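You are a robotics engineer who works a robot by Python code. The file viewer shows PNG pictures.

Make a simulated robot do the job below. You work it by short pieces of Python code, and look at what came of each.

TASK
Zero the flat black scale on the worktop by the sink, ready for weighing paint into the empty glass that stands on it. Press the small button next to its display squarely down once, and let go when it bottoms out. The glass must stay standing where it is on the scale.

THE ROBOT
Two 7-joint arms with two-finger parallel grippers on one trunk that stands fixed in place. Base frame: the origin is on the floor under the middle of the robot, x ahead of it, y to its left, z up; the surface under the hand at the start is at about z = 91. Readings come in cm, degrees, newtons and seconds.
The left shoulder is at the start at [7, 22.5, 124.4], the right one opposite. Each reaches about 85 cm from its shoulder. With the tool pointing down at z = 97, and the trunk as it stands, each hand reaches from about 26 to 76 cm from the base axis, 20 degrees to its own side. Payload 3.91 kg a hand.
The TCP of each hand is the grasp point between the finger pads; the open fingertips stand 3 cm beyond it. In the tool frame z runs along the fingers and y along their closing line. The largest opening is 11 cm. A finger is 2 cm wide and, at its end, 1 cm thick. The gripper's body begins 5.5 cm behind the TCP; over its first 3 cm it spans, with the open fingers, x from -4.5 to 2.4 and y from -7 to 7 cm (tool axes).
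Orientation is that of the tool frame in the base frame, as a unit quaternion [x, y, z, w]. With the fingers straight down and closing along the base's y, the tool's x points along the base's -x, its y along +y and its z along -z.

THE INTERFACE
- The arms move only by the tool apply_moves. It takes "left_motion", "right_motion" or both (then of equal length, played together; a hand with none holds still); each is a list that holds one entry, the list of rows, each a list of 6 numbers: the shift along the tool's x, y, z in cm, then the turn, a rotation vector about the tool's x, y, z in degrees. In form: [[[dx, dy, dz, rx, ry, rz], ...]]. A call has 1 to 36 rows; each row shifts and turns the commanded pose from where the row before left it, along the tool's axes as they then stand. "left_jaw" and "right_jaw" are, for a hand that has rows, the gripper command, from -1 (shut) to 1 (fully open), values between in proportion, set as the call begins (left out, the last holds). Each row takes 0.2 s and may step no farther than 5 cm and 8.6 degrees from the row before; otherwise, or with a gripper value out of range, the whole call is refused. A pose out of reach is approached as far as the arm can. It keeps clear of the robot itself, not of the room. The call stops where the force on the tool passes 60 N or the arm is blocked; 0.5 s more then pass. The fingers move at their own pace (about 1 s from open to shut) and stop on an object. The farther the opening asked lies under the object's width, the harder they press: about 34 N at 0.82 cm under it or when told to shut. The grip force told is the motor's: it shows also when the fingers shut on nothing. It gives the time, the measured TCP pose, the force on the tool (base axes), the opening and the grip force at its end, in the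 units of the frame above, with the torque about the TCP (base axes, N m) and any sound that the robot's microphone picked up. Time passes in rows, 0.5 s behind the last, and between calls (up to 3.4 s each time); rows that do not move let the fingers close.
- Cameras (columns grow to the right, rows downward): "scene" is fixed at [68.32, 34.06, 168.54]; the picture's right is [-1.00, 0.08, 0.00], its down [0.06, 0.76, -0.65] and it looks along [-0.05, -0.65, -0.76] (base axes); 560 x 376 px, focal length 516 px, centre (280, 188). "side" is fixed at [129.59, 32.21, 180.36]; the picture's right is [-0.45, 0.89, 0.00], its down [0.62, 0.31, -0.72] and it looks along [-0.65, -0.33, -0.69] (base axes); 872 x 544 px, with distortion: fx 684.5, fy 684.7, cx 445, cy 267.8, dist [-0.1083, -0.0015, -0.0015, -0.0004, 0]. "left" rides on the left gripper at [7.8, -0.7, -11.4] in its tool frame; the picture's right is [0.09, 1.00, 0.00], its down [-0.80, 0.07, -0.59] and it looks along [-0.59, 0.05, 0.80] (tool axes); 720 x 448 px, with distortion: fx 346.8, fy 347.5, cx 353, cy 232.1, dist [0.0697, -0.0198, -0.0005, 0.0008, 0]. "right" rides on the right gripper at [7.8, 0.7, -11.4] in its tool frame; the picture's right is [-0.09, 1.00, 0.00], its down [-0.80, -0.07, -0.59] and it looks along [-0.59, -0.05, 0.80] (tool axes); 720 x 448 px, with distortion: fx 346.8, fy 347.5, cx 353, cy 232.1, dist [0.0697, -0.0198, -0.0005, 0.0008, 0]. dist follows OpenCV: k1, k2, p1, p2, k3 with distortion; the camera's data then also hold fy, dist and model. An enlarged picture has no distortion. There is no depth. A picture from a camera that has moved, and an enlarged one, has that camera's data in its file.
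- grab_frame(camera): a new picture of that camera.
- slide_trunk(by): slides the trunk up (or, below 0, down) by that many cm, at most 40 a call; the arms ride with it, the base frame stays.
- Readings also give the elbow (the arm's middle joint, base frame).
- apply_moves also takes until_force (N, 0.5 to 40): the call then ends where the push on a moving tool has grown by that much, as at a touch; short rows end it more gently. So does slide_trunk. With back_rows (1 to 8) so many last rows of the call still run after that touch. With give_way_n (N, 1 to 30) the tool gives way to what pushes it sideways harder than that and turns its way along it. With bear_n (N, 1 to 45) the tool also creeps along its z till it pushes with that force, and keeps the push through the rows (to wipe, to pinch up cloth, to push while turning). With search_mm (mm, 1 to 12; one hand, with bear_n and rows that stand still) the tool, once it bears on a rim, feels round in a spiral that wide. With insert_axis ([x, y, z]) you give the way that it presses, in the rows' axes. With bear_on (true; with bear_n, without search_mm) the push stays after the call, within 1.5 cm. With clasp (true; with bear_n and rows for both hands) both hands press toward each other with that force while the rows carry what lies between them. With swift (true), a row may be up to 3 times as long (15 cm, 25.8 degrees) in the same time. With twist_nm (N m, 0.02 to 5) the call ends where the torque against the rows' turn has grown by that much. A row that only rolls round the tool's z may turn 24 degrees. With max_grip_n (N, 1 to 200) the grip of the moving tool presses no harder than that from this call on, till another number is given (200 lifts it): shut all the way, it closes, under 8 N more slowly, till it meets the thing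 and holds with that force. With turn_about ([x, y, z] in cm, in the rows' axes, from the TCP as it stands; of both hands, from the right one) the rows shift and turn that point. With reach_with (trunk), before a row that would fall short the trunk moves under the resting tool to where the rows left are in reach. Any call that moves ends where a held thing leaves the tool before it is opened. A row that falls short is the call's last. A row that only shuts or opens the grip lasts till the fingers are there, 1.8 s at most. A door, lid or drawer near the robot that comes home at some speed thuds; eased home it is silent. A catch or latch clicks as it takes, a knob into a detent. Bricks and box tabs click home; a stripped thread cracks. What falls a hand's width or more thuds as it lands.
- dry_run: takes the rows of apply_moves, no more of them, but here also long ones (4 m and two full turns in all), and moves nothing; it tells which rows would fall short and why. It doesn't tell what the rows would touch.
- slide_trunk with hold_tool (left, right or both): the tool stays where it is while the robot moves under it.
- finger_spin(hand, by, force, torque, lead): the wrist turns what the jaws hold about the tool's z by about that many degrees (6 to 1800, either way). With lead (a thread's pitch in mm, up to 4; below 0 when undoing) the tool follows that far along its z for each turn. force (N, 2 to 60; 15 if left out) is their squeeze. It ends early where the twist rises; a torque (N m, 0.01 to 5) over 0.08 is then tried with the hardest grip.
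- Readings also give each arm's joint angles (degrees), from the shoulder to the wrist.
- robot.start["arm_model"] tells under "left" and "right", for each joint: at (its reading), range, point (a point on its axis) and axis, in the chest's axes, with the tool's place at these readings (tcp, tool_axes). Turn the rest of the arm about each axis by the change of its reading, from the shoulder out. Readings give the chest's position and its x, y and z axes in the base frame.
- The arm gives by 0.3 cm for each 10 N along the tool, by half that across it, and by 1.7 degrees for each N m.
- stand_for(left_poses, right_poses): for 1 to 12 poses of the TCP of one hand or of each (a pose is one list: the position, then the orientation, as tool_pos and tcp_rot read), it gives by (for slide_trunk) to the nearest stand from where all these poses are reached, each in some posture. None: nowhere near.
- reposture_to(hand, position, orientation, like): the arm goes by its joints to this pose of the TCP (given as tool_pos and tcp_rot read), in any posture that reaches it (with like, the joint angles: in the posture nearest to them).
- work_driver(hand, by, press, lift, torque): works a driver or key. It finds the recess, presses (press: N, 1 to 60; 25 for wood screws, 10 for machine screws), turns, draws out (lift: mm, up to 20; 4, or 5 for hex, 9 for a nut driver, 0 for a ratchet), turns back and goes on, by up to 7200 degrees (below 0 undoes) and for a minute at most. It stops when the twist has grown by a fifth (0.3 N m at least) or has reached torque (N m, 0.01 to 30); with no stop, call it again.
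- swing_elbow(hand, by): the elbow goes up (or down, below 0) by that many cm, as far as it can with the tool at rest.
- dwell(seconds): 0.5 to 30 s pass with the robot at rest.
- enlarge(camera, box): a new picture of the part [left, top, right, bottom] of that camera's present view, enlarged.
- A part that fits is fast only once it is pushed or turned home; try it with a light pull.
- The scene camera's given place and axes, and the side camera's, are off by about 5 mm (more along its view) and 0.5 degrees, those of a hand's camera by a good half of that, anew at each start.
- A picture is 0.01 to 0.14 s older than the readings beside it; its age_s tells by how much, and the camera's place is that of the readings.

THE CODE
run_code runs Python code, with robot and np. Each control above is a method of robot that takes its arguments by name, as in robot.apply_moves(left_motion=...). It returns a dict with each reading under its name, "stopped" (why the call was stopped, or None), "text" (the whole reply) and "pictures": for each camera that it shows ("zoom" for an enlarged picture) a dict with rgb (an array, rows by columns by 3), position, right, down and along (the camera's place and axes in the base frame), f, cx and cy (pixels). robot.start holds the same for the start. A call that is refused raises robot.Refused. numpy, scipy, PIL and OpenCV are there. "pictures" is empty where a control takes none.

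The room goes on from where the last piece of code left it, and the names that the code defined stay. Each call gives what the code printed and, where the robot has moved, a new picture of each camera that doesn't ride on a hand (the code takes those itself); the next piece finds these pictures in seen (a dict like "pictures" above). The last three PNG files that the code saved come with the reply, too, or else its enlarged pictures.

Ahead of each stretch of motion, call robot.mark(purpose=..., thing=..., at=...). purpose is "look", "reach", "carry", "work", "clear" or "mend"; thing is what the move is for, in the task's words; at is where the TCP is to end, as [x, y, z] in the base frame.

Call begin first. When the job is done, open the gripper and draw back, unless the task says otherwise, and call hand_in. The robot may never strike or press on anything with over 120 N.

Request:
begin()

```text
The code runs in /workdir/runs/start0.
clock: 0.0
left_tool_pos: [54.56, 18.47, 112.81]
left_tcp_rot: [0.0, 1.0, 0.0, 0.0]
left_contact_force: [0.5, 0.3, -0.3]
left_torque: [-0.02, 0.01, 0.0]
left_grip_width: 10.96
left_finger_force: 0.1
left_joint angles: [126.2, 27.5, -119.4, 82.5, -83.7, 32.5, 138.5]
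left_elbow: [29.55, 34.56, 139.73]
right_tool_pos: [49.06, -33.81, 113.99]
right_tcp_rot: [0.0, 1.0, 0.001, -0.001]
right_contact_force: [0.1, -0.3, -0.7]
right_torque: [0.02, -0.01, 0.01]
right_grip_width: 11.0
right_finger_force: 0.0
right_joint angles: [-29.2, 138.5, 29.9, 96.8, -73.9, 39.2, 127.7]
right_elbow: [19.97, -41.45, 144.09]
trunk travel left (down, up): [-73.9, 20.1]
chest position: [0.54, -0.13, 124.47]
chest axes: [[1.0, 0.0004, -0.0043], [-0.0004, 1.0, 0.0006], [0.0043, -0.0006, 1.0]]
at 0 s; pictures: scene, side
```

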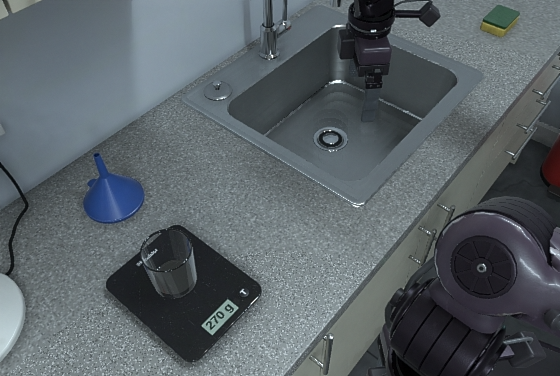

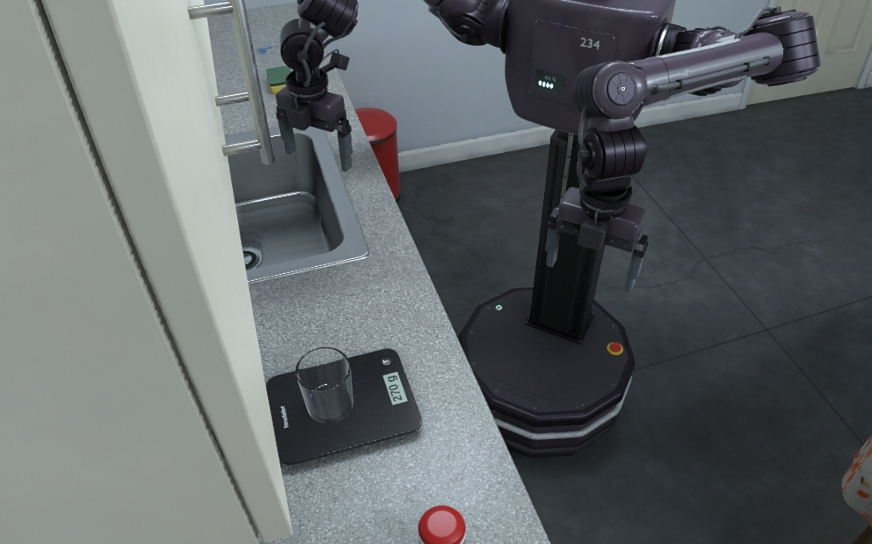

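```python
print(robot.start.keys())
for k,v in robot.start['pictures'].items():
    print(k,{a:b for a,b in v.items() if a!='rgb'})
from PIL import Image
z1=robot.enlarge(camera='scene',box=[190,255,280,345])
z2=robot.enlarge(camera='side',box=[345,335,435,425])
z3=robot.enlarge(camera='scene',box=[90,200,280,376])
for i,z in enumerate([z1,z2,z3]):
    p=z['pictures']['zoom']; print(p['rgb'].shape,{a:b for a,b in p.items() if a!='rgb'})
    Image.fromarray(p['rgb']).save(f'z{i}.png')
print(robot.start['arm_model'])
```

```text
dict_keys(['stopped', 'text', 'clock', 'left_tool_pos', 'left_tcp_rot', 'left_contact_force', 'left_torque', 'left_grip_width', 'left_finger_force', 'left_joint angles', 'left_elbow', 'right_tool_pos', 'right_tcp_rot', 'right_contact_force', 'right_torque', 'right_grip_width', 'right_finger_force', 'right_joint angles', 'right_elbow', 'trunk travel left (down, up)', 'chest position', 'chest axes', 'pictures', 'arm_model'])
scene {'position': array([ 68.32,  34.06, 168.54]), 'right': array([-0.997,  0.077,  0.   ]), 'down': array([ 0.0587,  0.7599, -0.6474]), 'along': array([-0.0498, -0.6455, -0.7621]), 'f': 516.5, 'cx': 280.0, 'cy': 188.0, 'age_s': 0.079}
right {'position': array([ 41.23, -33.26, 125.36]), 'right': array([ 8.690e-02,  9.962e-01, -5.000e-04]), 'down': array([ 0.8005, -0.0696,  0.5954]), 'along': array([ 0.5931, -0.0522, -0.8034]), 'f': 346.8, 'cx': 353.0, 'cy': 232.1, 'fy': 347.5, 'dist': array([ 0.0697, -0.0198, -0.0005,  0.0008,  0.    ]), 'model': 'radial', 'age_s': 0.023}
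left {'position': array([ 46.87,  17.64, 124.  ]), 'right': array([-8.690e-02,  9.962e-01, -1.000e-04]), 'down': array([0.8013, 0.07  , 0.5942]), 'along': array([ 0.592 ,  0.0515, -0.8043]), 'f': 346.8, 'cx': 353.0, 'cy': 232.1, 'fy': 347.5, 'dist': array([ 0.0697, -0.0198, -0.0005,  0.0008,  0.    ]), 'model': 'radial', 'age_s': 0.021}
side {'position': array([129.59,  32.21, 180.36]), 'right': array([-0.45 ,  0.893,  0.   ]), 'down': array([ 0.6155,  0.3101, -0.7246]), 'along': array([-0.6471, -0.3261, -0.6892]), 'f': 684.5, 'cx': 445.0, 'cy': 267.8, 'fy': 684.7, 'dist': array([-0.1083, -0.0015, -0.0015, -0.0004,  0.    ]), 'model': 'radial', 'age_s': 0.067}
(376, 560, 3) {'position': array([ 68.32,  34.06, 168.54]), 'right': array([-0.997,  0.077,  0.   ]), 'down': array([ 0.0587,  0.7599, -0.6474]), 'along': array([-0.0498, -0.6455, -0.7621]), 'f': 2157.9, 'cx': 468.0, 'cy': -279.9, 'age_s': 0.079}
(545, 872, 3) {'position': array([129.59,  32.21, 180.36]), 'right': array([-0.45 ,  0.893,  0.   ]), 'down': array([ 0.6155,  0.3101, -0.7246]), 'along': array([-0.6471, -0.3261, -0.6892]), 'f': 4084.9, 'cx': 766.9, 'cy': -401.7, 'age_s': 0.067}
(376, 560, 3) {'position': array([ 68.32,  34.06, 168.54]), 'right': array([-0.997,  0.077,  0.   ]), 'down': array([ 0.0587,  0.7599, -0.6474]), 'along': array([-0.0498, -0.6455, -0.7621]), 'f': 1103.5, 'cx': 483.0, 'cy': -25.6, 'age_s': 0.079}
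{'left': {'at': [126.17, 27.48, -119.41, 82.49, -83.74, 32.52, 138.53], 'range': [[-66.0, 170.0], [-23.0, 147.0], [-147.0, 147.0], [2.0, 144.0], [-84.0, 84.0], [-115.0, 115.0], [-172.0, 172.0]], 'point': [[6.46, 15.58, 0.04], [6.46, 22.58, 0.03], [12.88, 26.74, 4.77], [29.11, 34.89, 15.51], [50.4, 15.89, 14.15], [53.47, 18.55, 7.85], [53.51, 18.55, 2.35]], 'axis': [[0.0, -1.0, 0.0006], [-0.5937, 0.0005, 0.8047], [-0.7139, -0.4618, -0.5264], [0.3349, 0.4351, -0.8358], [-0.6274, -0.5588, -0.5423], [-0.6623, 0.7492, -0.0057], [-0.008, 0.0006, 1.0]], 'slides': [False, False, False, False, False, False, False], 'tcp': [53.62, 18.54, -11.15], 'tool_axes': [[-1.0, -0.0002, -0.008], [-0.0002, 1.0, -0.0006], [0.008, -0.0006, -1.0]]}, 'right': {'at': [-29.2, 138.52, 29.88, 96.82, -73.93, 39.17, 127.67], 'range': [[-66.0, 170.0], [-23.0, 147.0], [-147.0, 147.0], [2.0, 144.0], [-84.0, 84.0], [-115.0, 115.0], [-172.0, 172.0]], 'point': [[6.46, -15.42, 0.06], [6.46, -22.42, 0.06], [9.72, -28.38, 5.97], [19.18, -41.53, 19.48], [44.88, -29.96, 14.82], [47.82, -33.71, 9.03], [47.86, -33.72, 3.53]], 'axis': [[0.0, -1.0, 0.0006], [-0.875, 0.0003, 0.4841], [0.3627, -0.6619, 0.656], [-0.1579, 0.6501, 0.7433], [0.4691, -0.613, 0.6358], [0.7912, 0.6115, 0.0057], [0.0078, -0.0008, -1.0]], 'slides': [False, False, False, False, False, False, False], 'tcp': [47.97, -33.73, -9.97], 'tool_axes': [[-1.0, -0.0005, -0.0078], [-0.0005, 1.0, -0.0008], [0.0078, -0.0008, -1.0]]}}
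at 0 s; pictures: z0.png, z1.png, z2.png
```

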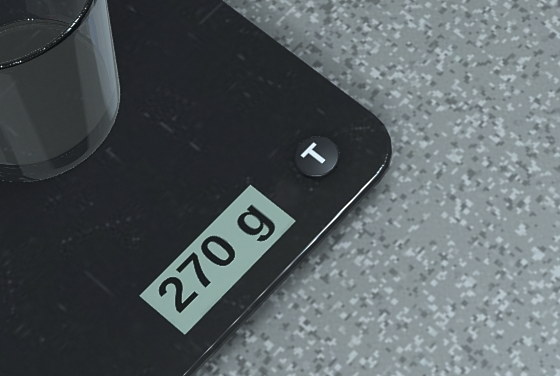

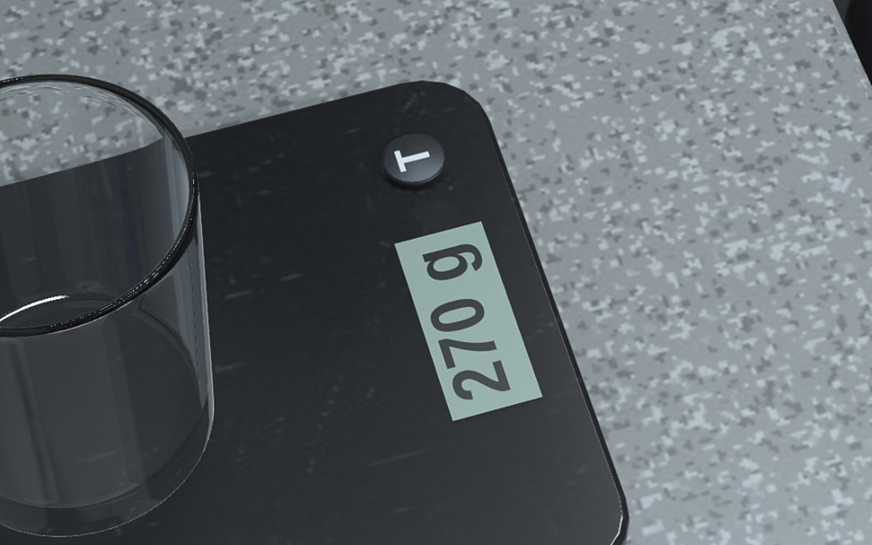

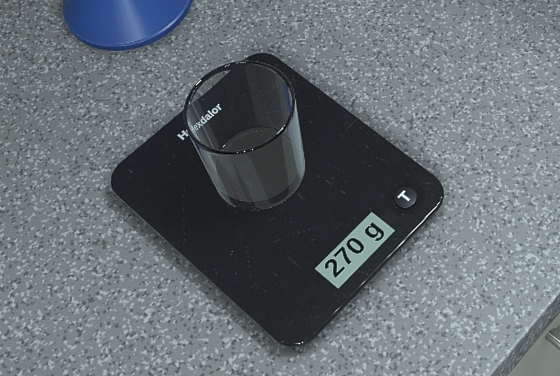

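```python
import cv2
def ray(p,u,v):
    if 'dist' in p:
        K=np.array([[p['f'],0,p['cx']],[0,p['fy'],p['cy']],[0,0,1]])
        x,y=cv2.undistortPoints(np.array([[[u,v]]],float),K,np.array(p['dist']))[0,0]
    else: x,y=(u-p['cx'])/p['f'],(v-p['cy'])/p['f']
    d=p['along']+x*p['right']+y*p['down']
    return np.array(p['position']),d/np.linalg.norm(d)
def tri(*rs):
    A=0;b=0
    for o,d in rs:
        M=np.eye(3)-np.outer(d,d);A=A+M;b=b+M@o
    X=np.linalg.solve(A,b)
    return X,[round(float(np.linalg.norm(np.cross(X-o,d))),2) for o,d in rs]
def onz(r,z):
    o,d=r;return o+d*(z-o[2])/d[2]
def proj(p,X):
    d=np.array(X)-p['position'];x=d@p['right']/(d@p['along']);y=d@p['down']/(d@p['along'])
    if 'dist' in p:
        k1,k2,p1,p2,k3=p['dist'];r=x*x+y*y;s=1+k1*r+k2*r*r
        x,y=x*s+2*p1*x*y+p2*(r+2*x*x),y*s+p1*(r+2*y*y)+2*p2*x*y
    return np.array([p['cx']+p['f']*x,p['cy']+p.get('fy',p['f'])*y])
np.set_printoptions(precision=2,suppress=True)
A=z1['pictures']['zoom'];B=z2['pictures']['zoom'];C=z3['pictures']['zoom'];S=robot.start['pictures']
for n,a,b in [('btn',(316,155.5),(413.5,158.5)),('d1',(250,185),(395,243)),('d2',(295,221),(482,222)),('d3',(186,334),(542,397)),('d4',(140,295),(452,420))]:
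    print(n,tri(ray(A,*a),ray(B,*b)))
print('glass rim',tri(ray(C,239,106),ray(S['side'],323,369)))
print('glass bottom',tri(ray(C,257,170),ray(S['side'],330,404)))
for q in [(293,376),(400,242),(480,140)]: print('edge',onz(ray(S['scene'],*q),91))
L=robot.grab_frame(camera='left')['pictures']['left'];Image.fromarray(L['rgb']).save('l.png')
```

```text
btn (array([71.09, -8.21, 92.38]), [0.15, 0.15])
d1 (array([73.71, -7.24, 92.22]), [0.12, 0.12])
d2 (array([72.  , -5.56, 92.17]), [0.15, 0.15])
d3 (array([76.19, -1.35, 92.03]), [0.11, 0.11])
d4 (array([77.92, -3.03, 92.12]), [0.09, 0.09])
glass rim (array([ 82.52, -11.5 , 101.45]), [0.13, 0.13])
glass bottom (array([ 82.58, -11.44,  92.7 ]), [0.04, 0.04])
edge [64.16  5.54 91.  ]
edge [ 42.59 -17.16  91.  ]
edge [ 19.57 -41.75  91.  ]
at 0 s; pictures: l.png
```

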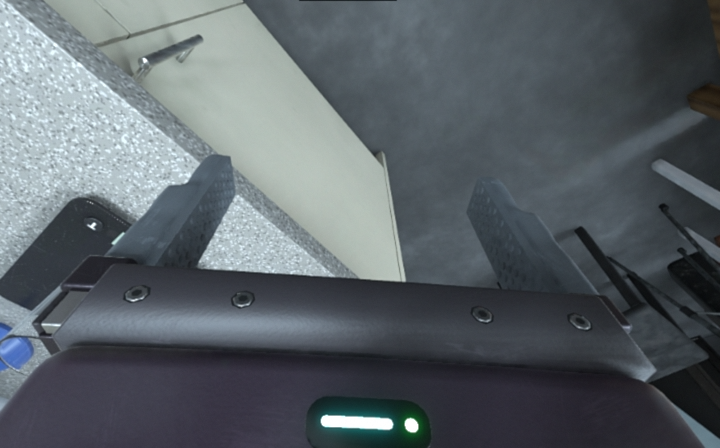

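```python
from scipy.spatial.transform import Rotation as Rot
zl=robot.enlarge(camera='left',box=[50,190,150,260])['pictures']['zoom'];Image.fromarray(zl['rgb']).save('zl.png')
Rr=robot.grab_frame(camera='right')['pictures']['right'];Image.fromarray(Rr['rgb']).save('r.png')
print(proj(L,[71.09,-8.21,92.38]),proj(Rr,[71.09,-8.21,92.38]),proj(zl,[71.09,-8.21,92.38]))
R0=Rot.from_quat([0,1,0,0])
for yaw in [0,20,-20,45,-45]:
    q=(Rot.from_euler('z',yaw,degrees=True)*R0).as_quat().tolist()
    ps=[[71.1,-8.2,z]+q for z in (95,100)]
    print(yaw,'R',robot.stand_for(right_poses=ps)['text'])
    print(yaw,'L',robot.stand_for(left_poses=ps)['text'])
st=robot.start
d=R0.inv().apply(np.array([71.1,-8.2,100])-st['right_tool_pos'])
print(robot.dry_run(right_motion=[[list(d)+[0,0,0],[0,0,5,0,0,0]]])['text'])
```

```text
[ 94.3  220.92] [581.88 253.01] [321.83 199.52]
0 R by: None
0 L by: None
20 R by: None
20 L by: None
-20 R by: None
-20 L by: None
45 R by: None
45 L by: None
-45 R by: None
-45 L by: None
right hand would fall short: row 1, 2 (row 1: joint 2, 5 at its end (1 is at the shoulder); short by 24.1 cm and 0.0 degrees; another posture of the arm reaches the last pose; with reach_with the robot looks for a place from which the rows are in reach)
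at 0 s; pictures: scene, side, zl.png, r.png
```

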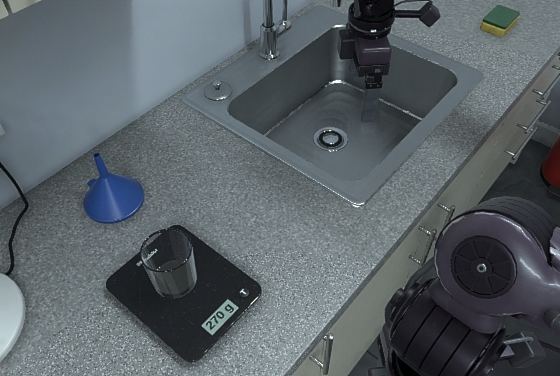

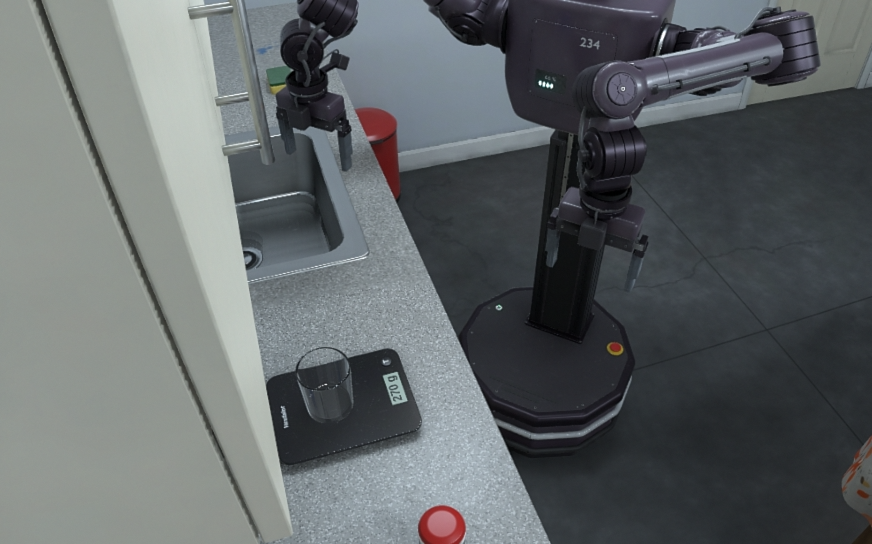

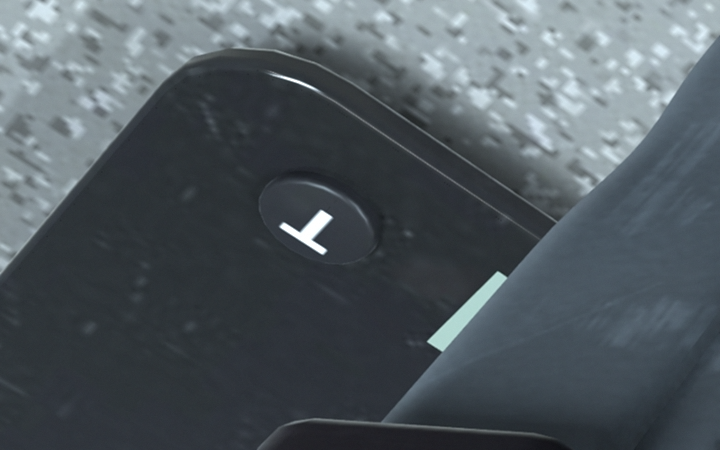

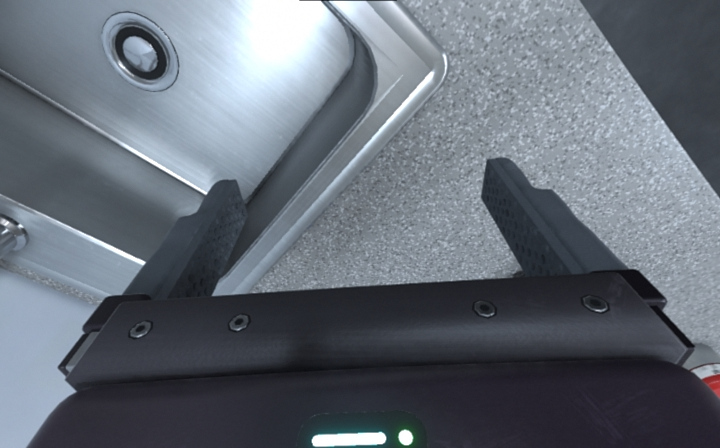

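```python
from scipy.optimize import least_squares
AM=st['arm_model']
def fk(hand,q,chest=None):
    m=AM[hand];cp=np.array(st['chest position']) if chest is None else np.array(chest);ca=np.array(st['chest axes']).T
    R=np.eye(3);t=np.zeros(3);pts=[]
    for i in range(7):
        p=np.array(m['point'][i]);a=np.array(m['axis'][i]);a/=np.linalg.norm(a)
        pts.append(cp+ca@(R@p+t))
        Ri=Rot.from_rotvec(a*np.radians(q[i]-m['at'][i])).as_matrix()
        t=t+R@(p-Ri@p);R=R@Ri
    return cp+ca@(R@np.array(m['tcp'])+t),ca@R@np.array(m['tool_axes']).T,np.array(pts)
def ik(hand,pos,Rt,q0,chest=None):
    rg=np.array(AM[hand]['range'])
    def f(q):
        p,R,_=fk(hand,q,chest)
        return np.r_[p-pos,np.degrees(Rot.from_matrix(R@Rt.as_matrix().T).as_rotvec())*.5,(q-q0)*0.002]
    s=least_squares(f,np.clip(q0,rg[:,0]+.01,rg[:,1]-.01),bounds=(rg[:,0],rg[:,1]))
    return s.x,np.linalg.norm(s.fun[:3]),np.linalg.norm(s.fun[3:6])*2
print(fk('right',AM['right']['at'])[:2])
rng=np.random.default_rng(0)
for hand in ['right','left']:
  for dz in [0,-10,-20]:
    ch=np.array(st['chest position'])+[0,0,dz]
    rg=np.array(AM[hand]['range'])
    for k in range(6):
        q0=np.array(AM[hand]['at']) if k==0 else rng.uniform(rg[:,0],rg[:,1])
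        q,e,er=ik(hand,np.array([71.1,-8.2,95]),R0,q0,ch)
        print(hand,dz,k,q.round(0),round(e,2),round(er,1),fk(hand,q,ch)[2][3])
```

```text
(array([ 48.48, -33.83, 114.27]), array([[-1., -0.,  0.],
       [-0.,  1., -0.],
       [-0., -0., -1.]]))
right 0 0 [-66. 147.  52.  87. -46.  17. 148.] 13.95 19.6 [ 31.29 -37.55 133.94]
right 0 1 [  93.  -12. -147.   21.  -58.   52.  139.] 2.47 4.7 [ 36.24 -15.48 124.13]
right 0 2 [ 82. -22. 147.   2. -84. 115. 116.] 11.47 12.7 [ 34.83 -12.54 118.98]
right 0 3 [  91.  -13.  147.   17.   60.   52. -112.] 2.48 4.8 [ 36.53 -16.93 123.4 ]
right 0 4 [-66. 147.  52.  87. -46.  17. 148.] 13.95 19.6 [ 31.29 -37.55 133.94]
right 0 5 [ 82. -22. 147.   2. -84. 115. 116.] 11.47 12.7 [ 34.83 -12.54 118.98]
right -10 0 [-66. 147.  64.  82. -60.  18. 143.] 11.77 19.5 [ 31.25 -37.36 124.32]
right -10 1 [ -53.  147.   49.   99.  -40.   19. -172.] 14.18 37.0 [ 28.62 -37.61 128.99]
right -10 2 [ 122.   -1. -147.   65.  -31.   45. -172.] 7.62 20.0 [ 33.33 -20.68 128.92]
right -10 3 [ 122.   -1. -147.   65.  -31.   45. -172.] 7.62 20.0 [ 33.33 -20.68 128.92]
right -10 4 [ 88. -10.  -0.   2. -19. -91.  29.] 0.02 0.0 [ 36.56 -17.08 115.7 ]
right -10 5 [ 86. -15.  -2.   6.  22. -93.  -7.] 0.01 0.0 [ 36.05 -14.75 114.46]
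right -20 0 [-66. 147.  77.  78. -73.  17. 138.] 11.45 20.7 [ 31.16 -37.24 114.75]
right -20 1 [ 115.  -10. -147.   30.  -68.   63.  134.] 3.43 7.3 [ 34.35 -16.31 115.37]
right -20 2 [  97.   -4. -147.    2.   82.  115.  -92.] 5.67 7.8 [ 36.87 -19.46 106.27]
right -20 3 [-66. 147.  77.  78. -73.  17. 138.] 11.45 20.7 [ 31.16 -37.24 114.75]
right -20 4 [135. -22. 147.  81.  44.  32. 172.] 16.4 42.4 [ 28.16 -12.26 123.23]
right -20 5 [  97.   -4. -147.    2.   82.  115.  -92.] 5.67 7.8 [ 36.87 -19.46 106.27]
left 0 0 [  93.  -23. -147.   22.  -49.   50.  158.] 5.5 9.7 [ 34.24   9.74 124.47]
left 0 1 [  86.  -23.  147.    8.   55.   53. -100.] 5.47 10.1 [ 34.88  11.76 121.01]
left 0 2 [107. -23. 147.  67.  49.   8. 172.] 20.21 55.1 [ 34.26  11.75 131.27]
left 0 3 [ 75. -23.  -7.   9. -10. -80.  34.] 4.13 5.3 [ 34.1   10.51 119.35]
left 0 4 [  93.  -23. -147.   22.  -49.   50.  158.] 5.5 9.7 [ 34.24   9.74 124.47]
left 0 5 [  84.  -15. -147.    2.   84.  115.  -79.] 16.48 13.9 [ 35.33  13.52 119.87]
left -10 0 [ 104.  -23. -147.   25.  -52.   58.  159.] 5.17 9.8 [ 33.74   9.74 119.66]
left -10 1 [ 97. -23. 147.  10.  68.  52. -90.] 5.71 11.3 [ 35.04  11.76 116.24]
left -10 2 [ 85. -23.  -1.   7. -15. -88.  38.] 3.66 4.9 [ 34.66  10.7  114.14]
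left -10 3 [ 85. -23.  -1.   7. -15. -88.  38.] 3.66 4.8 [ 34.66  10.7  114.14]
left -10 4 [120. -23. 147.  75.  55.  11. 172.] 22.05 54.6 [ 32.19  11.75 126.92]
left -10 5 [ 104.  -23. -147.   25.  -52.   58.  159.] 5.17 9.8 [ 33.74   9.74 119.66]
left -20 0 [ 115.  -22. -147.   29.  -52.   66.  160.] 5.69 11.4 [ 32.47  10.16 114.68]
left -20 1 [108. -23. 147.  13.  78.  49. -83.] 6.79 13.6 [ 34.24  11.75 111.35]
left -20 2 [-66. 147.  78.  90. -60.  16. 154.] 18.34 30.2 [ 31.13  37.15 114.78]
left -20 3 [  98.  -17. -147.    2.   80.  115.  -80.] 11.03 6.1 [ 35.29  12.58 106.82]
left -20 4 [ -66.  147.   49.  138.   84. -115.   33.] 32.16 65.7 [ 31.27  37.52 113.87]
left -20 5 [-66. 147.  78.  90. -60.  16. 154.] 18.34 30.2 [ 31.13  37.15 114.78]
at 0 s; pictures: none, as the robot has not moved
```

```python
import time
def ik2(hand,pos,q0,dz,marg=3):
    rg=np.array(AM[hand]['range'])+[marg,-marg]
    ch=np.array(st['chest position'])+[0,0,dz]
    def f(q):
        p,R,_=fk(hand,q,ch)
        return np.r_[(p-pos)*5,(R[:,2]-[0,0,-1])*10,(q-q0)*0.0005]
    s=least_squares(f,np.clip(q0,rg[:,0]+.01,rg[:,1]-.01),bounds=(rg[:,0],rg[:,1]),max_nfev=60)
    p,R,pts=fk(hand,s.x,ch)
    return s.x,np.linalg.norm(p-pos),np.degrees(np.arccos(-R[2,2])),np.degrees(np.arctan2(-R[1,0],-R[0,0])),pts
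t=time.time()
for hand in ['right','left']:
  for dz in [10,0,-8,-16]:
    for q0 in [[100,0,-120,40,-70,50,140],[90,0,-90,30,-80,80,100],[80,0,-45,30,-40,-90,30],[80,-10,0,20,0,-90,0],[80,0,-80,30,-80,-90,0],[80,0,-80,30,80,-60,-60]]:
        q,e,ti,yw,pts=ik2(hand,np.array([70.6,-8.2,95.3]),np.array(q0,float),dz)
        print(hand,dz,q.round(0),round(e,2),'tilt',round(ti,1),'yaw',round(yw),pts[3])
print(time.time()-t)
```

```text
right 10 [  79.  -11. -144.   13.  -43.   40.  132.] 0.04 tilt 13.5 yaw 12 [ 35.42 -15.65 127.46]
right 10 [  79.  -11. -144.   13.  -43.   40.  117.] 0.04 tilt 13.5 yaw 27 [ 35.42 -15.65 127.46]
right 10 [ 68. -12.  -5.   7.   0. -69.  24.] 0.03 tilt 6.7 yaw -12 [ 34.93 -16.25 125.25]
right 10 [ 68. -12.  -5.   7.   0. -69.   3.] 0.03 tilt 6.7 yaw 9 [ 34.93 -16.25 125.25]
right 10 [ 68. -12.  -5.   7.   0. -69.  52.] 0.03 tilt 6.7 yaw -40 [ 34.92 -16.24 125.25]
right 10 [ 68. -12.  -5.   7.   0. -69. -18.] 0.03 tilt 6.7 yaw 31 [ 34.92 -16.25 125.25]
right 0 [  91.  -11. -144.   18.  -55.   48.  137.] 0.03 tilt 9.5 yaw 2 [ 36.25 -15.57 123.59]
right 0 [  91.  -11. -144.   18.  -55.   48.  129.] 0.03 tilt 9.5 yaw 10 [ 36.25 -15.56 123.59]
code5:10: RuntimeWarning: invalid value encountered in arccos
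  return s.x,np.linalg.norm(p-pos),np.degrees(np.arccos(-R[2,2])),np.degrees(np.arctan2(-R[1,0],-R[0,0])),pts
right 0 [ 75. -11.  -4.  10. -11. -86.  30.] 0.0 tilt nan yaw -7 [ 36.   -16.69 119.05]
right 0 [ 73. -12.  -4.  15.  -0. -88.   0.] 0.0 tilt nan yaw 13 [ 35.59 -16.12 117.71]
right 0 [ 77. -11.  -4.   7. -12. -84.   8.] 0.0 tilt nan yaw 16 [ 36.15 -16.71 119.91]
right 0 [ 76. -14.  -2.   9.  12. -85. -60.] 0.0 tilt nan yaw 62 [ 35.75 -15.35 119.33]
right -8 [ 101.  -11. -144.   22.  -61.   53.  134.] 0.02 tilt 9.5 yaw 3 [ 36.06 -15.78 120.28]
right -8 [ 101.  -11. -144.   22.  -61.   53.  125.] 0.02 tilt 9.5 yaw 12 [ 36.06 -15.78 120.28]
right -8 [ 79. -10.   1.  16. -27. -96.  30.] 0.0 tilt nan yaw 6 [ 36.42 -17.37 112.93]
right -8 [  74.  -12.   -2.   26.   -6. -100.   -0.] 0.0 tilt nan yaw 18 [ 35.75 -16.32 110.19]
right -8 [ 84.  -9.  -0.   8. -30. -92.   0.] 0.0 tilt nan yaw 39 [ 36.65 -17.63 115.26]
right -8 [ 77. -14.  -6.  19.  23. -97. -60.] 0.0 tilt nan yaw 52 [ 35.74 -14.86 112.03]
right -16 [ 109.  -10. -144.   25.  -64.   57.  129.] 0.03 tilt 11.8 yaw 6 [ 35.23 -16.18 116.71]
right -16 [ 109.  -10. -144.   25.  -64.   57.  129.] 0.03 tilt 11.8 yaw 7 [ 35.23 -16.18 116.71]
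right -16 [  84.  -12.    3.   20.  -17. -105.   30.] 0.0 tilt nan yaw -3 [ 36.48 -16.64 107.49]
right -16 [  83.  -12.    2.   22.  -12. -105.   -0.] 0.0 tilt nan yaw 23 [ 36.41 -16.42 106.97]
right -16 [  90.  -10.    4.   10.  -26. -100.    0.] 0.0 tilt nan yaw 36 [ 36.57 -17.35 110.28]
right -16 [  87.  -15.   -6.   15.   23. -103.  -60.] 0.0 tilt nan yaw 52 [ 36.07 -14.83 108.78]
left 10 [  77.  -20. -144.   15.  -25.   28.  169.] 0.12 tilt 29.9 yaw 10 [ 33.69  11.1  126.61]
left 10 [  77.  -20. -144.   15.  -25.   28.  169.] 0.12 tilt 29.9 yaw 10 [ 33.69  11.1  126.61]
left 10 [ 62. -20. -21.  13. -14. -48.  59.] 0.13 tilt 26.5 yaw 20 [ 32.57  11.52 123.08]
left 10 [ 62. -20. -21.  13. -14. -48.  60.] 0.13 tilt 26.5 yaw 21 [ 32.57  11.52 123.07]
left 10 [ 62. -20. -21.  13. -14. -48.  68.] 0.13 tilt 26.5 yaw 29 [ 32.57  11.52 123.08]
left 10 [ 62. -20. -21.  13. -14. -48.  21.] 0.13 tilt 26.5 yaw -21 [ 32.57  11.52 123.07]
left 0 [  91.  -20. -144.   22.  -33.   41.  169.] 0.07 tilt 23.2 yaw 6 [ 34.81  11.1  123.45]
left 0 [  91.  -20. -144.   22.  -33.   41.  166.] 0.07 tilt 23.2 yaw 3 [ 34.81  11.1  123.45]
left 0 [ 71. -20. -15.  15. -26. -66.  51.] 0.07 tilt 19.3 yaw 2 [ 34.17  11.71 117.41]
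left 0 [ 71. -20. -15.  15. -26. -66.  51.] 0.07 tilt 19.3 yaw 1 [ 34.16  11.71 117.41]
left 0 [ 71. -20. -15.  15. -26. -66.  72.] 0.07 tilt 19.3 yaw 23 [ 34.16  11.71 117.4 ]
left 0 [ 71. -20. -15.  15. -26. -66.   7.] 0.07 tilt 19.3 yaw -45 [ 34.17  11.71 117.41]
left -8 [ 101.  -20. -144.   24.  -37.   49.  169.] 0.06 tilt 21.5 yaw 5 [ 34.61  11.1  120.04]
left -8 [ 101.  -20. -144.   24.  -37.   49.  166.] 0.06 tilt 21.5 yaw 1 [ 34.61  11.1  120.04]
left -8 [ 81. -20.  -8.  12. -35. -72.  14.] 0.07 tilt 18.2 yaw -43 [ 35.03  11.93 113.85]
left -8 [ 81. -20.  -8.  12. -35. -72.  27.] 0.07 tilt 18.2 yaw -30 [ 35.03  11.93 113.84]
left -8 [ 81. -20.  -8.  12. -35. -72.  58.] 0.07 tilt 18.2 yaw 3 [ 35.03  11.93 113.85]
left -8 [ 81. -20.  -8.  12. -35. -72.  -5.] 0.07 tilt 18.2 yaw -63 [ 35.03  11.93 113.85]
left -16 [ 109.  -20. -144.   25.  -39.   55.  169.] 0.06 tilt 22.3 yaw 4 [ 33.84  11.1  115.88]
left -16 [ 109.  -20. -144.   25.  -39.   55.  168.] 0.06 tilt 22.3 yaw 3 [ 33.84  11.1  115.88]
left -16 [ 92. -20.   1.   5. -35. -77.  44.] 0.07 tilt 19.2 yaw -9 [ 35.14  12.25 111.26]
left -16 [ 92. -20.   1.   5. -35. -77.  40.] 0.07 tilt 19.2 yaw -14 [ 35.14  12.25 111.26]
left -16 [ 92. -20.   1.   5. -35. -77.  40.] 0.07 tilt 19.2 yaw -14 [ 35.14  12.25 111.26]
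left -16 [ 92. -20.   1.   5. -35. -77.  31.] 0.07 tilt 19.2 yaw -23 [ 35.14  12.25 111.26]
2.4283182621002197
at 0 s; pictures: none, as the robot has not moved
```

```python
n=np.array([0.727,-0.686,0]);tt=np.array([0.686,0.727,0])
for nm,q in [('wall',(0,208)),('wall',(150,110)),('wall',(240,52)),('tapbase',(268,56)),('funnel',(113,200)),('drain',(330,138))]:
    X=onz(ray(S['scene'],*q),91);print(nm,X,X@n,X@tt)
q0=np.array(AM['right']['at'])
def sim(qa,qb,N=11):
    pa=fk('right',qa)[0];pb=fk('right',qb)[0];u=(pb-pa)/np.linalg.norm(pb-pa)
    for s in np.linspace(0,1,N):
        p,R,pts=fk('right',qa+(qb-qa)*s)
        k=np.clip((p-pa)@u,0,np.linalg.norm(pb-pa))
        print(round(s,2),p,'dev',round(np.linalg.norm(p-pa-k*u),1),'n',round(p@n,1),'z',R[:,2],'wr',pts[4],'el',pts[3])
qb,e,er=ik('right',np.array([67,-9,105]),R0,np.array([70,-10,0,30,0,-100,20.]));print(qb,e,er)
sim(q0,qb)
za=robot.enlarge(camera='side',box=[140,0,440,300])['pictures']['zoom'];Image.fromarray(za['rgb']).save('a.png')
zb=robot.enlarge(camera='scene',box=[0,0,330,200])['pictures']['zoom'];Image.fromarray(zb['rgb']).save('b.png')
```

```text
wall [116.88 -30.74  91.  ] 106.05726405813574 57.8320644917655
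wall [ 90.76 -56.94  91.  ] 105.04370715240064 20.86855855455458
wall [ 69.89 -77.55  91.  ] 104.00396892682642 -8.433111603813416
tapbase [ 62.91 -75.3   91.  ] 97.39064827158964 -11.58794161715441
funnel [ 95.65 -31.07  91.  ] 90.85086293438519 43.030239853889015
drain [ 51.47 -44.83  91.  ] 68.1717536251118 2.7162621197208163
[  61.47  -11.54   -4.03   50.17   -5.06 -112.32   16.77] 0.0005868484474928581 0.0005871752995665687
0.0 [ 48.48 -33.83 114.27] dev 0.0 n 58.5 z [ 0. -0. -1.] wr [ 45.5  -30.08 139.08] el [ 19.82 -41.66 143.84]
0.1 [ 53.75 -43.04 118.42] dev 11.4 n 68.6 z [ 0.39  0.02 -0.92] wr [ 42.48 -40.8  141.78] el [ 14.66 -47.06 140.13]
0.2 [ 56.31 -53.06 121.11] dev 21.9 n 77.3 z [ 0.66 -0.06 -0.75] wr [ 38.65 -50.28 140.58] el [ 10.8  -50.75 134.22]
0.3 [ 56.81 -62.32 120.59] dev 30.3 n 84.1 z [ 0.79 -0.22 -0.57] wr [ 35.7  -57.4  135.78] el [  8.99 -52.45 126.93]
0.4 [ 56.79 -68.76 116.2 ] dev 36.0 n 88.5 z [ 0.79 -0.38 -0.49] wr [ 35.03 -61.24 128.54] el [  9.6  -52.06 119.34]
0.5 [ 57.89 -70.45 108.93] dev 38.2 n 90.4 z [ 0.7  -0.49 -0.52] wr [ 37.31 -61.22 120.65] el [ 12.51 -49.59 112.55]
0.6 [ 60.89 -66.24 101.15] dev 37.1 n 89.7 z [ 0.59 -0.49 -0.64] wr [ 42.31 -57.16 114.02] el [ 17.17 -45.23 107.56]
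0.7 [ 65.19 -56.24  95.61] dev 33.6 n 86.0 z [ 0.46 -0.39 -0.79] wr [ 48.9  -49.32 110.3 ] el [ 22.69 -39.27 105.03]
0.8 [ 69.   -41.84  94.33] dev 27.5 n 78.9 z [ 0.33 -0.23 -0.91] wr [ 55.37 -38.33 110.41] el [ 27.98 -32.14 105.19]
0.9 [ 70.15 -25.28  97.8 ] dev 15.9 n 68.3 z [ 0.17 -0.08 -0.98] wr [ 59.76 -25.16 114.35] el [ 31.96 -24.33 107.8 ]
1.0 [ 67.  -9. 105.] dev 0.0 n 54.9 z [-0. -0. -1.] wr [ 60.36 -11.01 121.15] el [ 33.76 -16.4  112.22]
at 0 s; pictures: a.png, b.png
```

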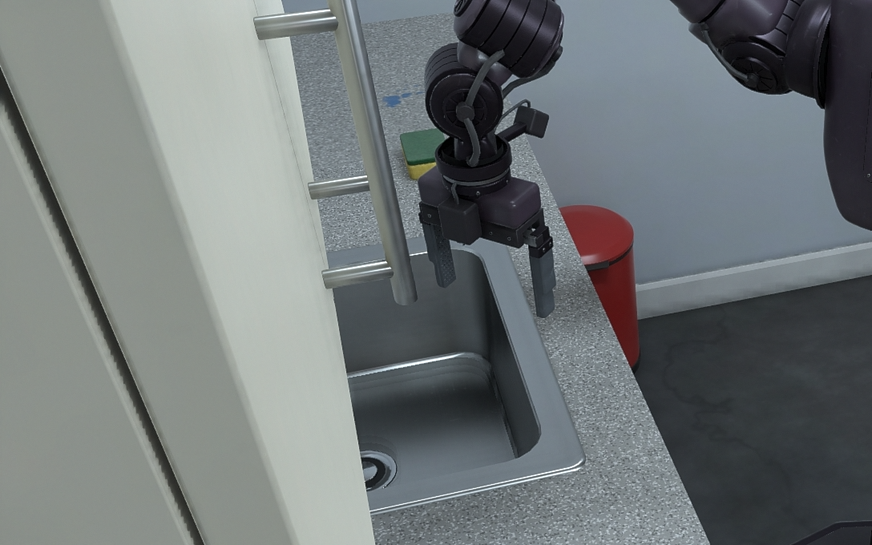

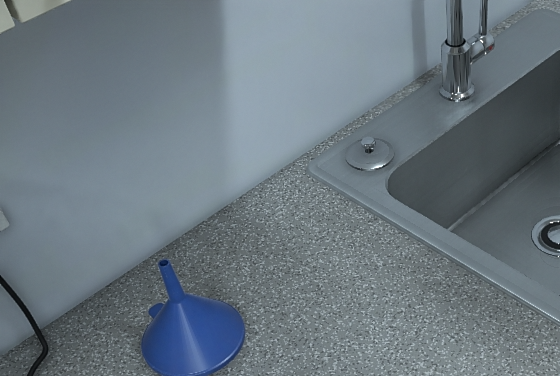

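```python
rg=np.array(AM['right']['range'])+[4,-4]
hover=np.array([67.0,-9.5,102.5])
pa=fk('right',q0)[0]
def res(x):
    qv,qb=x[:7],x[7:]
    out=[]
    u=(hover-pa)/np.linalg.norm(hover-pa);prev=pa
    for a,b in ((q0,qv),(qv,qb)):
        for s in np.linspace(0,1,9)[1:]:
            p,R,pts=fk('right',a+(b-a)*s)
            k=np.clip((p-pa)@u,0,np.linalg.norm(hover-pa))
            out+=list((p-pa-k*u)*.5)+list((R[:,2]-[0,0,-1])*8)+list((p-prev)*1.0)+[3*max(0,102-p[2]),2*max(0,p@n-65)]+[3*R[1,0]]
            prev=p
    p,R,_=fk('right',qb)
    out+=list((p-hover)*20)+list((R[:,2]-[0,0,-1])*500)
    return np.array(out)
best=None
for k in range(6):
    x0=np.r_[(q0+qb)/2+rng.normal(0,25,7),qb];x0=np.clip(x0,np.tile(rg[:,0],2)+.1,np.tile(rg[:,1],2)-.1)
    s=least_squares(res,x0,bounds=(np.tile(rg[:,0],2),np.tile(rg[:,1],2)),max_nfev=50)
    print(round(s.cost,1),s.x.round(0))
    if best is None or s.cost<best.cost: best=s
qv,qh=best.x[:7],best.x[7:]
sim(q0,qv,7);sim(qv,qh,9)
```

```text
411.0 [   8.   -8.   20.  140.  -51.  -94.   38.   59.  -10.   -9.   50.    8.
 -110.    3.]
411.0 [   8.   -8.   20.  140.  -51.  -94.   38.   59.  -10.   -9.   50.    8.
 -110.    3.]
411.0 [   8.   -8.   20.  140.  -51.  -94.   38.   59.  -10.   -9.   50.    8.
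 -110.    3.]
411.0 [   8.   -8.   20.  140.  -51.  -94.   38.   59.  -10.   -9.   50.    8.
 -110.    3.]
411.0 [   8.   -8.   20.  140.  -51.  -94.   38.   59.  -10.   -9.   50.    8.
 -110.    3.]
411.0 [   8.   -8.   20.  140.  -51.  -94.   38.   59.  -10.   -9.   50.    8.
 -110.    3.]
0.0 [ 48.48 -33.83 114.27] dev 0.0 n 58.5 z [ 0. -0. -1.] wr [ 45.5  -30.08 139.08] el [ 19.82 -41.66 143.84]
0.17 [ 49.23 -40.07 110.72] dev 7.2 n 63.3 z [ 0.29  0.05 -0.96] wr [ 40.54 -39.57 135.5 ] el [ 13.77 -49.54 135.88]
0.33 [ 50.29 -41.9  107.26] dev 10.8 n 65.3 z [ 0.55  0.06 -0.83] wr [ 35.86 -44.17 129.33] el [  8.95 -52.55 124.68]
0.5 [ 51.53 -40.47 105.59] dev 11.3 n 65.2 z [ 0.75  0.   -0.67] wr [ 32.57 -44.01 122.85] el [  6.64 -50.15 112.58]
0.67 [ 51.99 -37.3  106.09] dev 9.4 n 63.4 z [ 0.84 -0.11 -0.54] wr [ 30.8  -40.23 118.05] el [  7.14 -42.77 102.24]
0.83 [ 50.77 -33.33 107.96] dev 5.5 n 59.8 z [ 0.83 -0.21 -0.52] wr [ 29.86 -34.52 116.1 ] el [  9.76 -31.75  95.99]
1.0 [ 47.48 -28.59 110.18] dev 0.0 n 54.1 z [ 0.76 -0.21 -0.61] wr [ 28.81 -28.59 117.04] el [ 13.01 -19.06  95.23]
0.0 [ 47.48 -28.59 110.18] dev 0.0 n 54.1 z [ 0.76 -0.21 -0.61] wr [ 28.81 -28.59 117.04] el [ 13.01 -19.06  95.23]
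0.12 [ 52.2  -26.4  108.37] dev 1.8 n 56.1 z [ 0.71 -0.11 -0.69] wr [ 34.33 -27.62 116.42] el [ 16.26 -18.8   96.13]
0.25 [ 56.4  -23.54 106.85] dev 2.7 n 57.2 z [ 0.64 -0.02 -0.77] wr [ 39.58 -25.87 116.21] el [ 19.39 -18.54  97.38]
0.38 [ 59.94 -20.3  105.61] dev 2.8 n 57.5 z [ 0.55  0.05 -0.83] wr [ 44.41 -23.5  116.33] el [ 22.34 -18.27  98.97]
0.5 [ 62.71 -17.03 104.6 ] dev 2.4 n 57.3 z [ 0.45  0.09 -0.89] wr [ 48.7  -20.72 116.72] el [ 25.08 -18.01 100.89]
0.62 [ 64.72 -14.07 103.78] dev 1.7 n 56.7 z [ 0.34  0.1  -0.94] wr [ 52.38 -17.76 117.25] el [ 27.58 -17.74 103.09]
0.75 [ 66.03 -11.7  103.14] dev 0.9 n 56.0 z [ 0.22  0.09 -0.97] wr [ 55.46 -14.86 117.83] el [ 29.8  -17.48 105.54]
0.88 [ 66.75 -10.13 102.69] dev 0.3 n 55.5 z [ 0.11  0.05 -0.99] wr [ 57.97 -12.28 118.4 ] el [ 31.73 -17.21 108.23]
1.0 [ 66.99  -9.51 102.5 ] dev 0.0 n 55.2 z [-0. -0. -1.] wr [ 59.98 -10.23 118.92] el [ 33.34 -16.95 111.1 ]
at 0 s; pictures: none, as the robot has not moved
```

```python
def Ry(yaw): return Rot.from_euler('z',yaw,degrees=True)*R0
for yaw in [0,-16,-30,-45,-60,-90,60,90,180]:
    q=Ry(yaw).as_quat().tolist()
    print(yaw,[ (p,robot.stand_for(right_poses=[p+q])['text']) for p in ([71.1,-8.2,95],[71.1,-8.2,97],[71.1,-8.2,99],[69,-9,100],[67,-9.5,102.5],[64,-11,102.5])])
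for yaw in [0,-16,-30,-45,-60]:
  for p in ([71.1,-8.2,94.5],[71.1,-8.2,98],[69,-9,100],[67,-9.5,102.5]):
    d=R0.inv().apply(np.array(p)-st['right_tool_pos'])
    print(yaw,p,robot.dry_run(right_motion=[[list(d)+[0,0,-yaw]]])['text'][60:])
```

```text
0 [([71.1, -8.2, 95], 'by: None'), ([71.1, -8.2, 97], 'by: None'), ([71.1, -8.2, 99], 'by: None'), ([69, -9, 100], 'by: None'), ([67, -9.5, 102.5], 'by: 10.0'), ([64, -11, 102.5], 'by: 0.0')]
-16 [([71.1, -8.2, 95], 'by: None'), ([71.1, -8.2, 97], 'by: None'), ([71.1, -8.2, 99], 'by: None'), ([69, -9, 100], 'by: None'), ([67, -9.5, 102.5], 'by: 0.0'), ([64, -11, 102.5], 'by: 0.0')]
-30 [([71.1, -8.2, 95], 'by: None'), ([71.1, -8.2, 97], 'by: None'), ([71.1, -8.2, 99], 'by: None'), ([69, -9, 100], 'by: None'), ([67, -9.5, 102.5], 'by: 0.0'), ([64, -11, 102.5], 'by: 0.0')]
-45 [([71.1, -8.2, 95], 'by: None'), ([71.1, -8.2, 97], 'by: None'), ([71.1, -8.2, 99], 'by: None'), ([69, -9, 100], 'by: None'), ([67, -9.5, 102.5], 'by: 0.0'), ([64, -11, 102.5], 'by: 0.0')]
-60 [([71.1, -8.2, 95], 'by: None'), ([71.1, -8.2, 97], 'by: None'), ([71.1, -8.2, 99], 'by: None'), ([69, -9, 100], 'by: None'), ([67, -9.5, 102.5], 'by: 0.0'), ([64, -11, 102.5], 'by: -10.0')]
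-90 [([71.1, -8.2, 95], 'by: None'), ([71.1, -8.2, 97], 'by: None'), ([71.1, -8.2, 99], 'by: None'), ([69, -9, 100], 'by: None'), ([67, -9.5, 102.5], 'by: 0.0'), ([64, -11, 102.5], 'by: 0.0')]
60 [([71.1, -8.2, 95], 'by: None'), ([71.1, -8.2, 97], 'by: None'), ([71.1, -8.2, 99], 'by: None'), ([69, -9, 100], 'by: None'), ([67, -9.5, 102.5], 'by: 0.0'), ([64, -11, 102.5], 'by: 0.0')]
90 [([71.1, -8.2, 95], 'by: None'), ([71.1, -8.2, 97], 'by: None'), ([71.1, -8.2, 99], 'by: None'), ([69, -9, 100], 'by: None'), ([67, -9.5, 102.5], 'by: 0.0'), ([64, -11, 102.5], 'by: 0.0')]
180 [([71.1, -8.2, 95], 'by: None'), ([71.1, -8.2, 97], 'by: None'), ([71.1, -8.2, 99], 'by: None'), ([69, -9, 100], 'by: None'), ([67, -9.5, 102.5], 'by: 0.0'), ([64, -11, 102.5], 'by: 0.0')]
0 [71.1, -8.2, 94.5] its end (1 is at the shoulder); short by 24.4 cm and 0.0 degrees; the last pose is in reach with the trunk moved by -5.0 cm; with reach_with the robot looks for a place from which the rows are in reach)
0 [71.1, -8.2, 98]  end (1 is at the shoulder); short by 24.2 cm and 0.0 degrees; another posture of the arm reaches the last pose; with reach_with the robot looks for a place from which the rows are in reach)
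0 [69, -9, 100]  end (1 is at the shoulder); short by 21.7 cm and 0.0 degrees; another posture of the arm reaches the last pose; with reach_with the robot looks for a place from which the rows are in reach)
0 [67, -9.5, 102.5]  end (1 is at the shoulder); short by 19.6 cm and 0.0 degrees; the last pose is in reach with the trunk moved by 5.0 cm; with reach_with the robot looks for a place from which the rows are in reach)
-16 [71.1, -8.2, 94.5] its end (1 is at the shoulder); short by 24.4 cm and 10.0 degrees; another posture of the arm reaches the last pose; with reach_with the robot looks for a place from which the rows are in reach)
-16 [71.1, -8.2, 98]  end (1 is at the shoulder); short by 24.2 cm and 10.0 degrees; another posture of the arm reaches the last pose; with reach_with the robot looks for a place from which the rows are in reach)
-16 [69, -9, 100]  end (1 is at the shoulder); short by 21.7 cm and 10.0 degrees; another posture of the arm reaches the last pose; with reach_with the robot looks for a place from which the rows are in reach)
-16 [67, -9.5, 102.5]  end (1 is at the shoulder); short by 19.6 cm and 10.0 degrees; another posture of the arm reaches the last pose; with reach_with the robot looks for a place from which the rows are in reach)
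-30 [71.1, -8.2, 94.5] its end (1 is at the shoulder); short by 24.4 cm and 19.0 degrees; another posture of the arm reaches the last pose; with reach_with the robot looks for a place from which the rows are in reach)
-30 [71.1, -8.2, 98]  end (1 is at the shoulder); short by 24.2 cm and 20.0 degrees; another posture of the arm reaches the last pose; with reach_with the robot looks for a place from which the rows are in reach)
-30 [69, -9, 100]  end (1 is at the shoulder); short by 21.7 cm and 19.0 degrees; another posture of the arm reaches the last pose; with reach_with the robot looks for a place from which the rows are in reach)
-30 [67, -9.5, 102.5]  end (1 is at the shoulder); short by 19.6 cm and 18.0 degrees; another posture of the arm reaches the last pose; with reach_with the robot looks for a place from which the rows are in reach)
-45 [71.1, -8.2, 94.5] its end (1 is at the shoulder); short by 24.4 cm and 28.0 degrees; the last pose is in reach with the trunk moved by -5.0 cm; with reach_with the robot looks for a place from which the rows are in reach)
-45 [71.1, -8.2, 98]  end (1 is at the shoulder); short by 24.2 cm and 29.0 degrees; another posture of the arm reaches the last pose; with reach_with the robot looks for a place from which the rows are in reach)
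-45 [69, -9, 100]  end (1 is at the shoulder); short by 21.7 cm and 28.0 degrees; another posture of the arm reaches the last pose; with reach_with the robot looks for a place from which the rows are in reach)
-45 [67, -9.5, 102.5]  end (1 is at the shoulder); short by 19.6 cm and 27.0 degrees; another posture of the arm reaches the last pose; with reach_with the robot looks for a place from which the rows are in reach)
-60 [71.1, -8.2, 94.5] its end (1 is at the shoulder); short by 24.4 cm and 38.0 degrees; another posture of the arm reaches the last pose; with reach_with the robot looks for a place from which the rows are in reach)
-60 [71.1, -8.2, 98]  end (1 is at the shoulder); short by 24.2 cm and 39.0 degrees; another posture of the arm reaches the last pose; with reach_with the robot looks for a place from which the rows are in reach)
-60 [69, -9, 100]  end (1 is at the shoulder); short by 21.7 cm and 37.0 degrees; another posture of the arm reaches the last pose; with reach_with the robot looks for a place from which the rows are in reach)
-60 [67, -9.5, 102.5]  end (1 is at the shoulder); short by 19.6 cm and 36.0 degrees; another posture of the arm reaches the last pose; with reach_with the robot looks for a place from which the rows are in reach)
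at 0 s; pictures: scene, side
```

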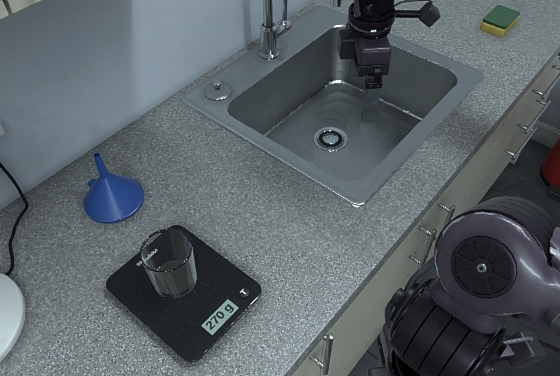

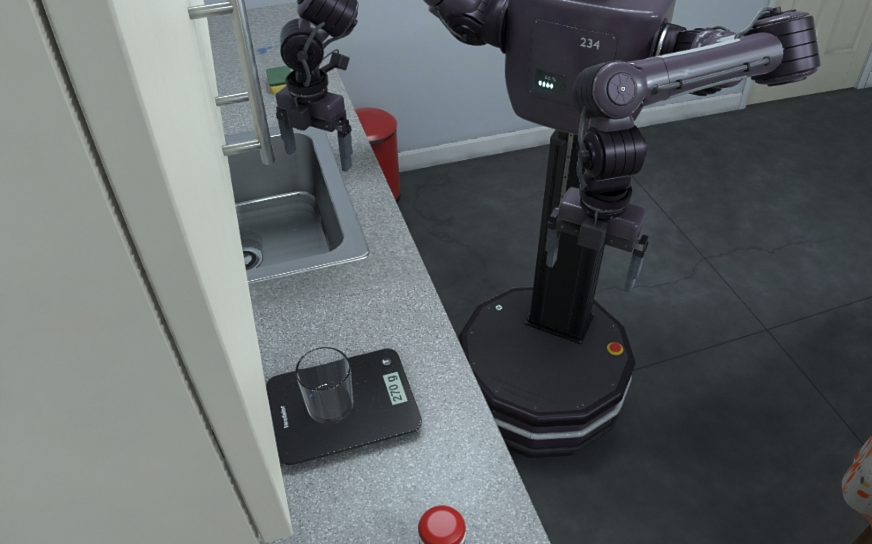

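```python
hover=np.array([68.5,-9.5,101.0]);Rt=Ry(-30)
def res(x):
    qv,qb=x[:7],x[7:]
    out=[]
    u=(hover-pa)/np.linalg.norm(hover-pa);prev=pa
    for a,b in ((q0,qv),(qv,qb)):
        for s in np.linspace(0,1,9)[1:]:
            p,R,pts=fk('right',a+(b-a)*s)
            k=np.clip((p-pa)@u,0,np.linalg.norm(hover-pa))
            out+=list((p-pa-k*u)*.5)+list((R[:,2]-[0,0,-1])*8)+list((p-prev)*1.0)+[3*max(0,101-p[2]),2*max(0,p@n-64),2*max(0,102-pts[3][2])]
            prev=p
    p,R,_=fk('right',qb)
    out+=list((p-hover)*20)+list(Rot.from_matrix(R@Rt.as_matrix().T).as_rotvec()*500)+[(qv[6]-70)*.1,qb[2]*.3,(qb[4]+5)*.3]
    return np.array(out)
s=least_squares(res,best.x,bounds=(np.tile(rg[:,0],2),np.tile(rg[:,1],2)),max_nfev=100)
qv,qh=s.x[:7],s.x[7:];print(qv,qh)
sim(q0,qv,7);sim(qv,qh,9)
for z in (99,97,95.3,94.5):
    print(z,ik('right',np.array([70.6,-8.2,z+.3]),Rt,qh))
```

```text
[ 20.01  20.     7.15 126.71 -80.   -68.21  69.9 ] [  62.24  -10.6    -3.53   42.37   -7.01 -105.18   47.81]
0.0 [ 48.48 -33.83 114.27] dev 0.0 n 58.5 z [ 0. -0. -1.] wr [ 45.5  -30.08 139.08] el [ 19.82 -41.66 143.84]
0.17 [ 47.74 -41.4  112.22] dev 7.9 n 63.1 z [ 0.2   0.   -0.98] wr [ 41.12 -39.03 137.39] el [ 14.15 -48.42 138.05]
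0.33 [ 47.21 -44.64 108.36] dev 12.4 n 64.9 z [ 0.37 -0.   -0.93] wr [ 37.26 -44.16 132.91] el [ 10.04 -52.06 129.4 ]
0.5 [ 48.08 -43.37 104.61] dev 13.6 n 64.7 z [ 0.51 -0.   -0.86] wr [ 35.04 -45.19 127.4 ] el [  8.52 -52.14 119.39]
0.67 [ 50.39 -38.33 103.05] dev 12.2 n 62.9 z [ 0.64  0.01 -0.76] wr [ 34.6  -42.54 122.81] el [  9.88 -48.66 109.86]
0.83 [ 53.08 -30.94 105.14] dev 8.1 n 59.8 z [ 0.77  0.02 -0.64] wr [ 35.2  -37.21 120.63] el [ 13.61 -42.03 102.55]
1.0 [ 54.54 -23.   111.16] dev 0.0 n 55.4 z [ 0.87  0.03 -0.49] wr [ 35.6  -30.57 121.51] el [ 18.5  -33.04  98.76]
0.0 [ 54.54 -23.   111.16] dev 0.0 n 55.4 z [ 0.87  0.03 -0.49] wr [ 35.6  -30.57 121.51] el [ 18.5  -33.04  98.76]
0.12 [ 59.19 -23.99 110.88] dev 4.1 n 59.5 z [ 0.84 -0.01 -0.54] wr [ 40.16 -30.67 120.61] el [ 21.1  -31.1   99.34]
0.25 [ 63.23 -24.32 109.84] dev 7.1 n 62.7 z [ 0.79 -0.04 -0.61] wr [ 44.55 -30.01 119.72] el [ 23.62 -29.11 100.3 ]
0.38 [ 66.53 -23.74 108.24] dev 9.0 n 64.7 z [ 0.72 -0.05 -0.69] wr [ 48.68 -28.56 118.94] el [ 26.   -27.1  101.62]
0.5 [ 68.96 -22.16 106.37] dev 9.5 n 65.3 z [ 0.62 -0.04 -0.79] wr [ 52.44 -26.33 118.33] el [ 28.18 -25.06 103.29]
0.62 [ 70.41 -19.69 104.5 ] dev 8.7 n 64.7 z [ 0.49 -0.03 -0.87] wr [ 55.71 -23.38 117.95] el [ 30.12 -23.01 105.26]
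0.75 [ 70.8  -16.55 102.88] dev 6.7 n 62.8 z [ 0.34 -0.01 -0.94] wr [ 58.38 -19.84 117.8 ] el [ 31.76 -20.97 107.49]
0.88 [ 70.12 -13.05 101.68] dev 3.7 n 59.9 z [ 0.17  0.   -0.98] wr [ 60.35 -15.88 117.85] el [ 33.07 -18.92 109.93]
1.0 [ 68.47  -9.49 101.  ] dev 0.0 n 56.3 z [ 0. -0. -1.] wr [ 61.57 -11.69 118.03] el [ 34.02 -16.9  112.54]
99 (array([ 71.74, -11.66,  -3.39,  22.81,  -4.6 , -94.95,  46.72]), np.float64(0.001501925165141079), np.float64(0.001819406475514049))
97 (array([ 71.64, -11.64,  -3.69,  19.81,  -4.07, -91.84,  46.3 ]), np.float64(0.0021238318483623266), np.float64(0.002579256221924928))
95.3 (array([ 72.48, -11.76,  -3.77,  15.6 ,  -3.14, -88.45,  45.5 ]), np.float64(0.003737208504924944), np.float64(0.0046290228665651694))
94.5 (array([ 73.63, -11.93,  -3.62,  12.28,  -2.18, -86.25,  44.66]), np.float64(0.006844576977226385), np.float64(0.008651137202726138))
at 0 s; pictures: none, as the robot has not moved
```

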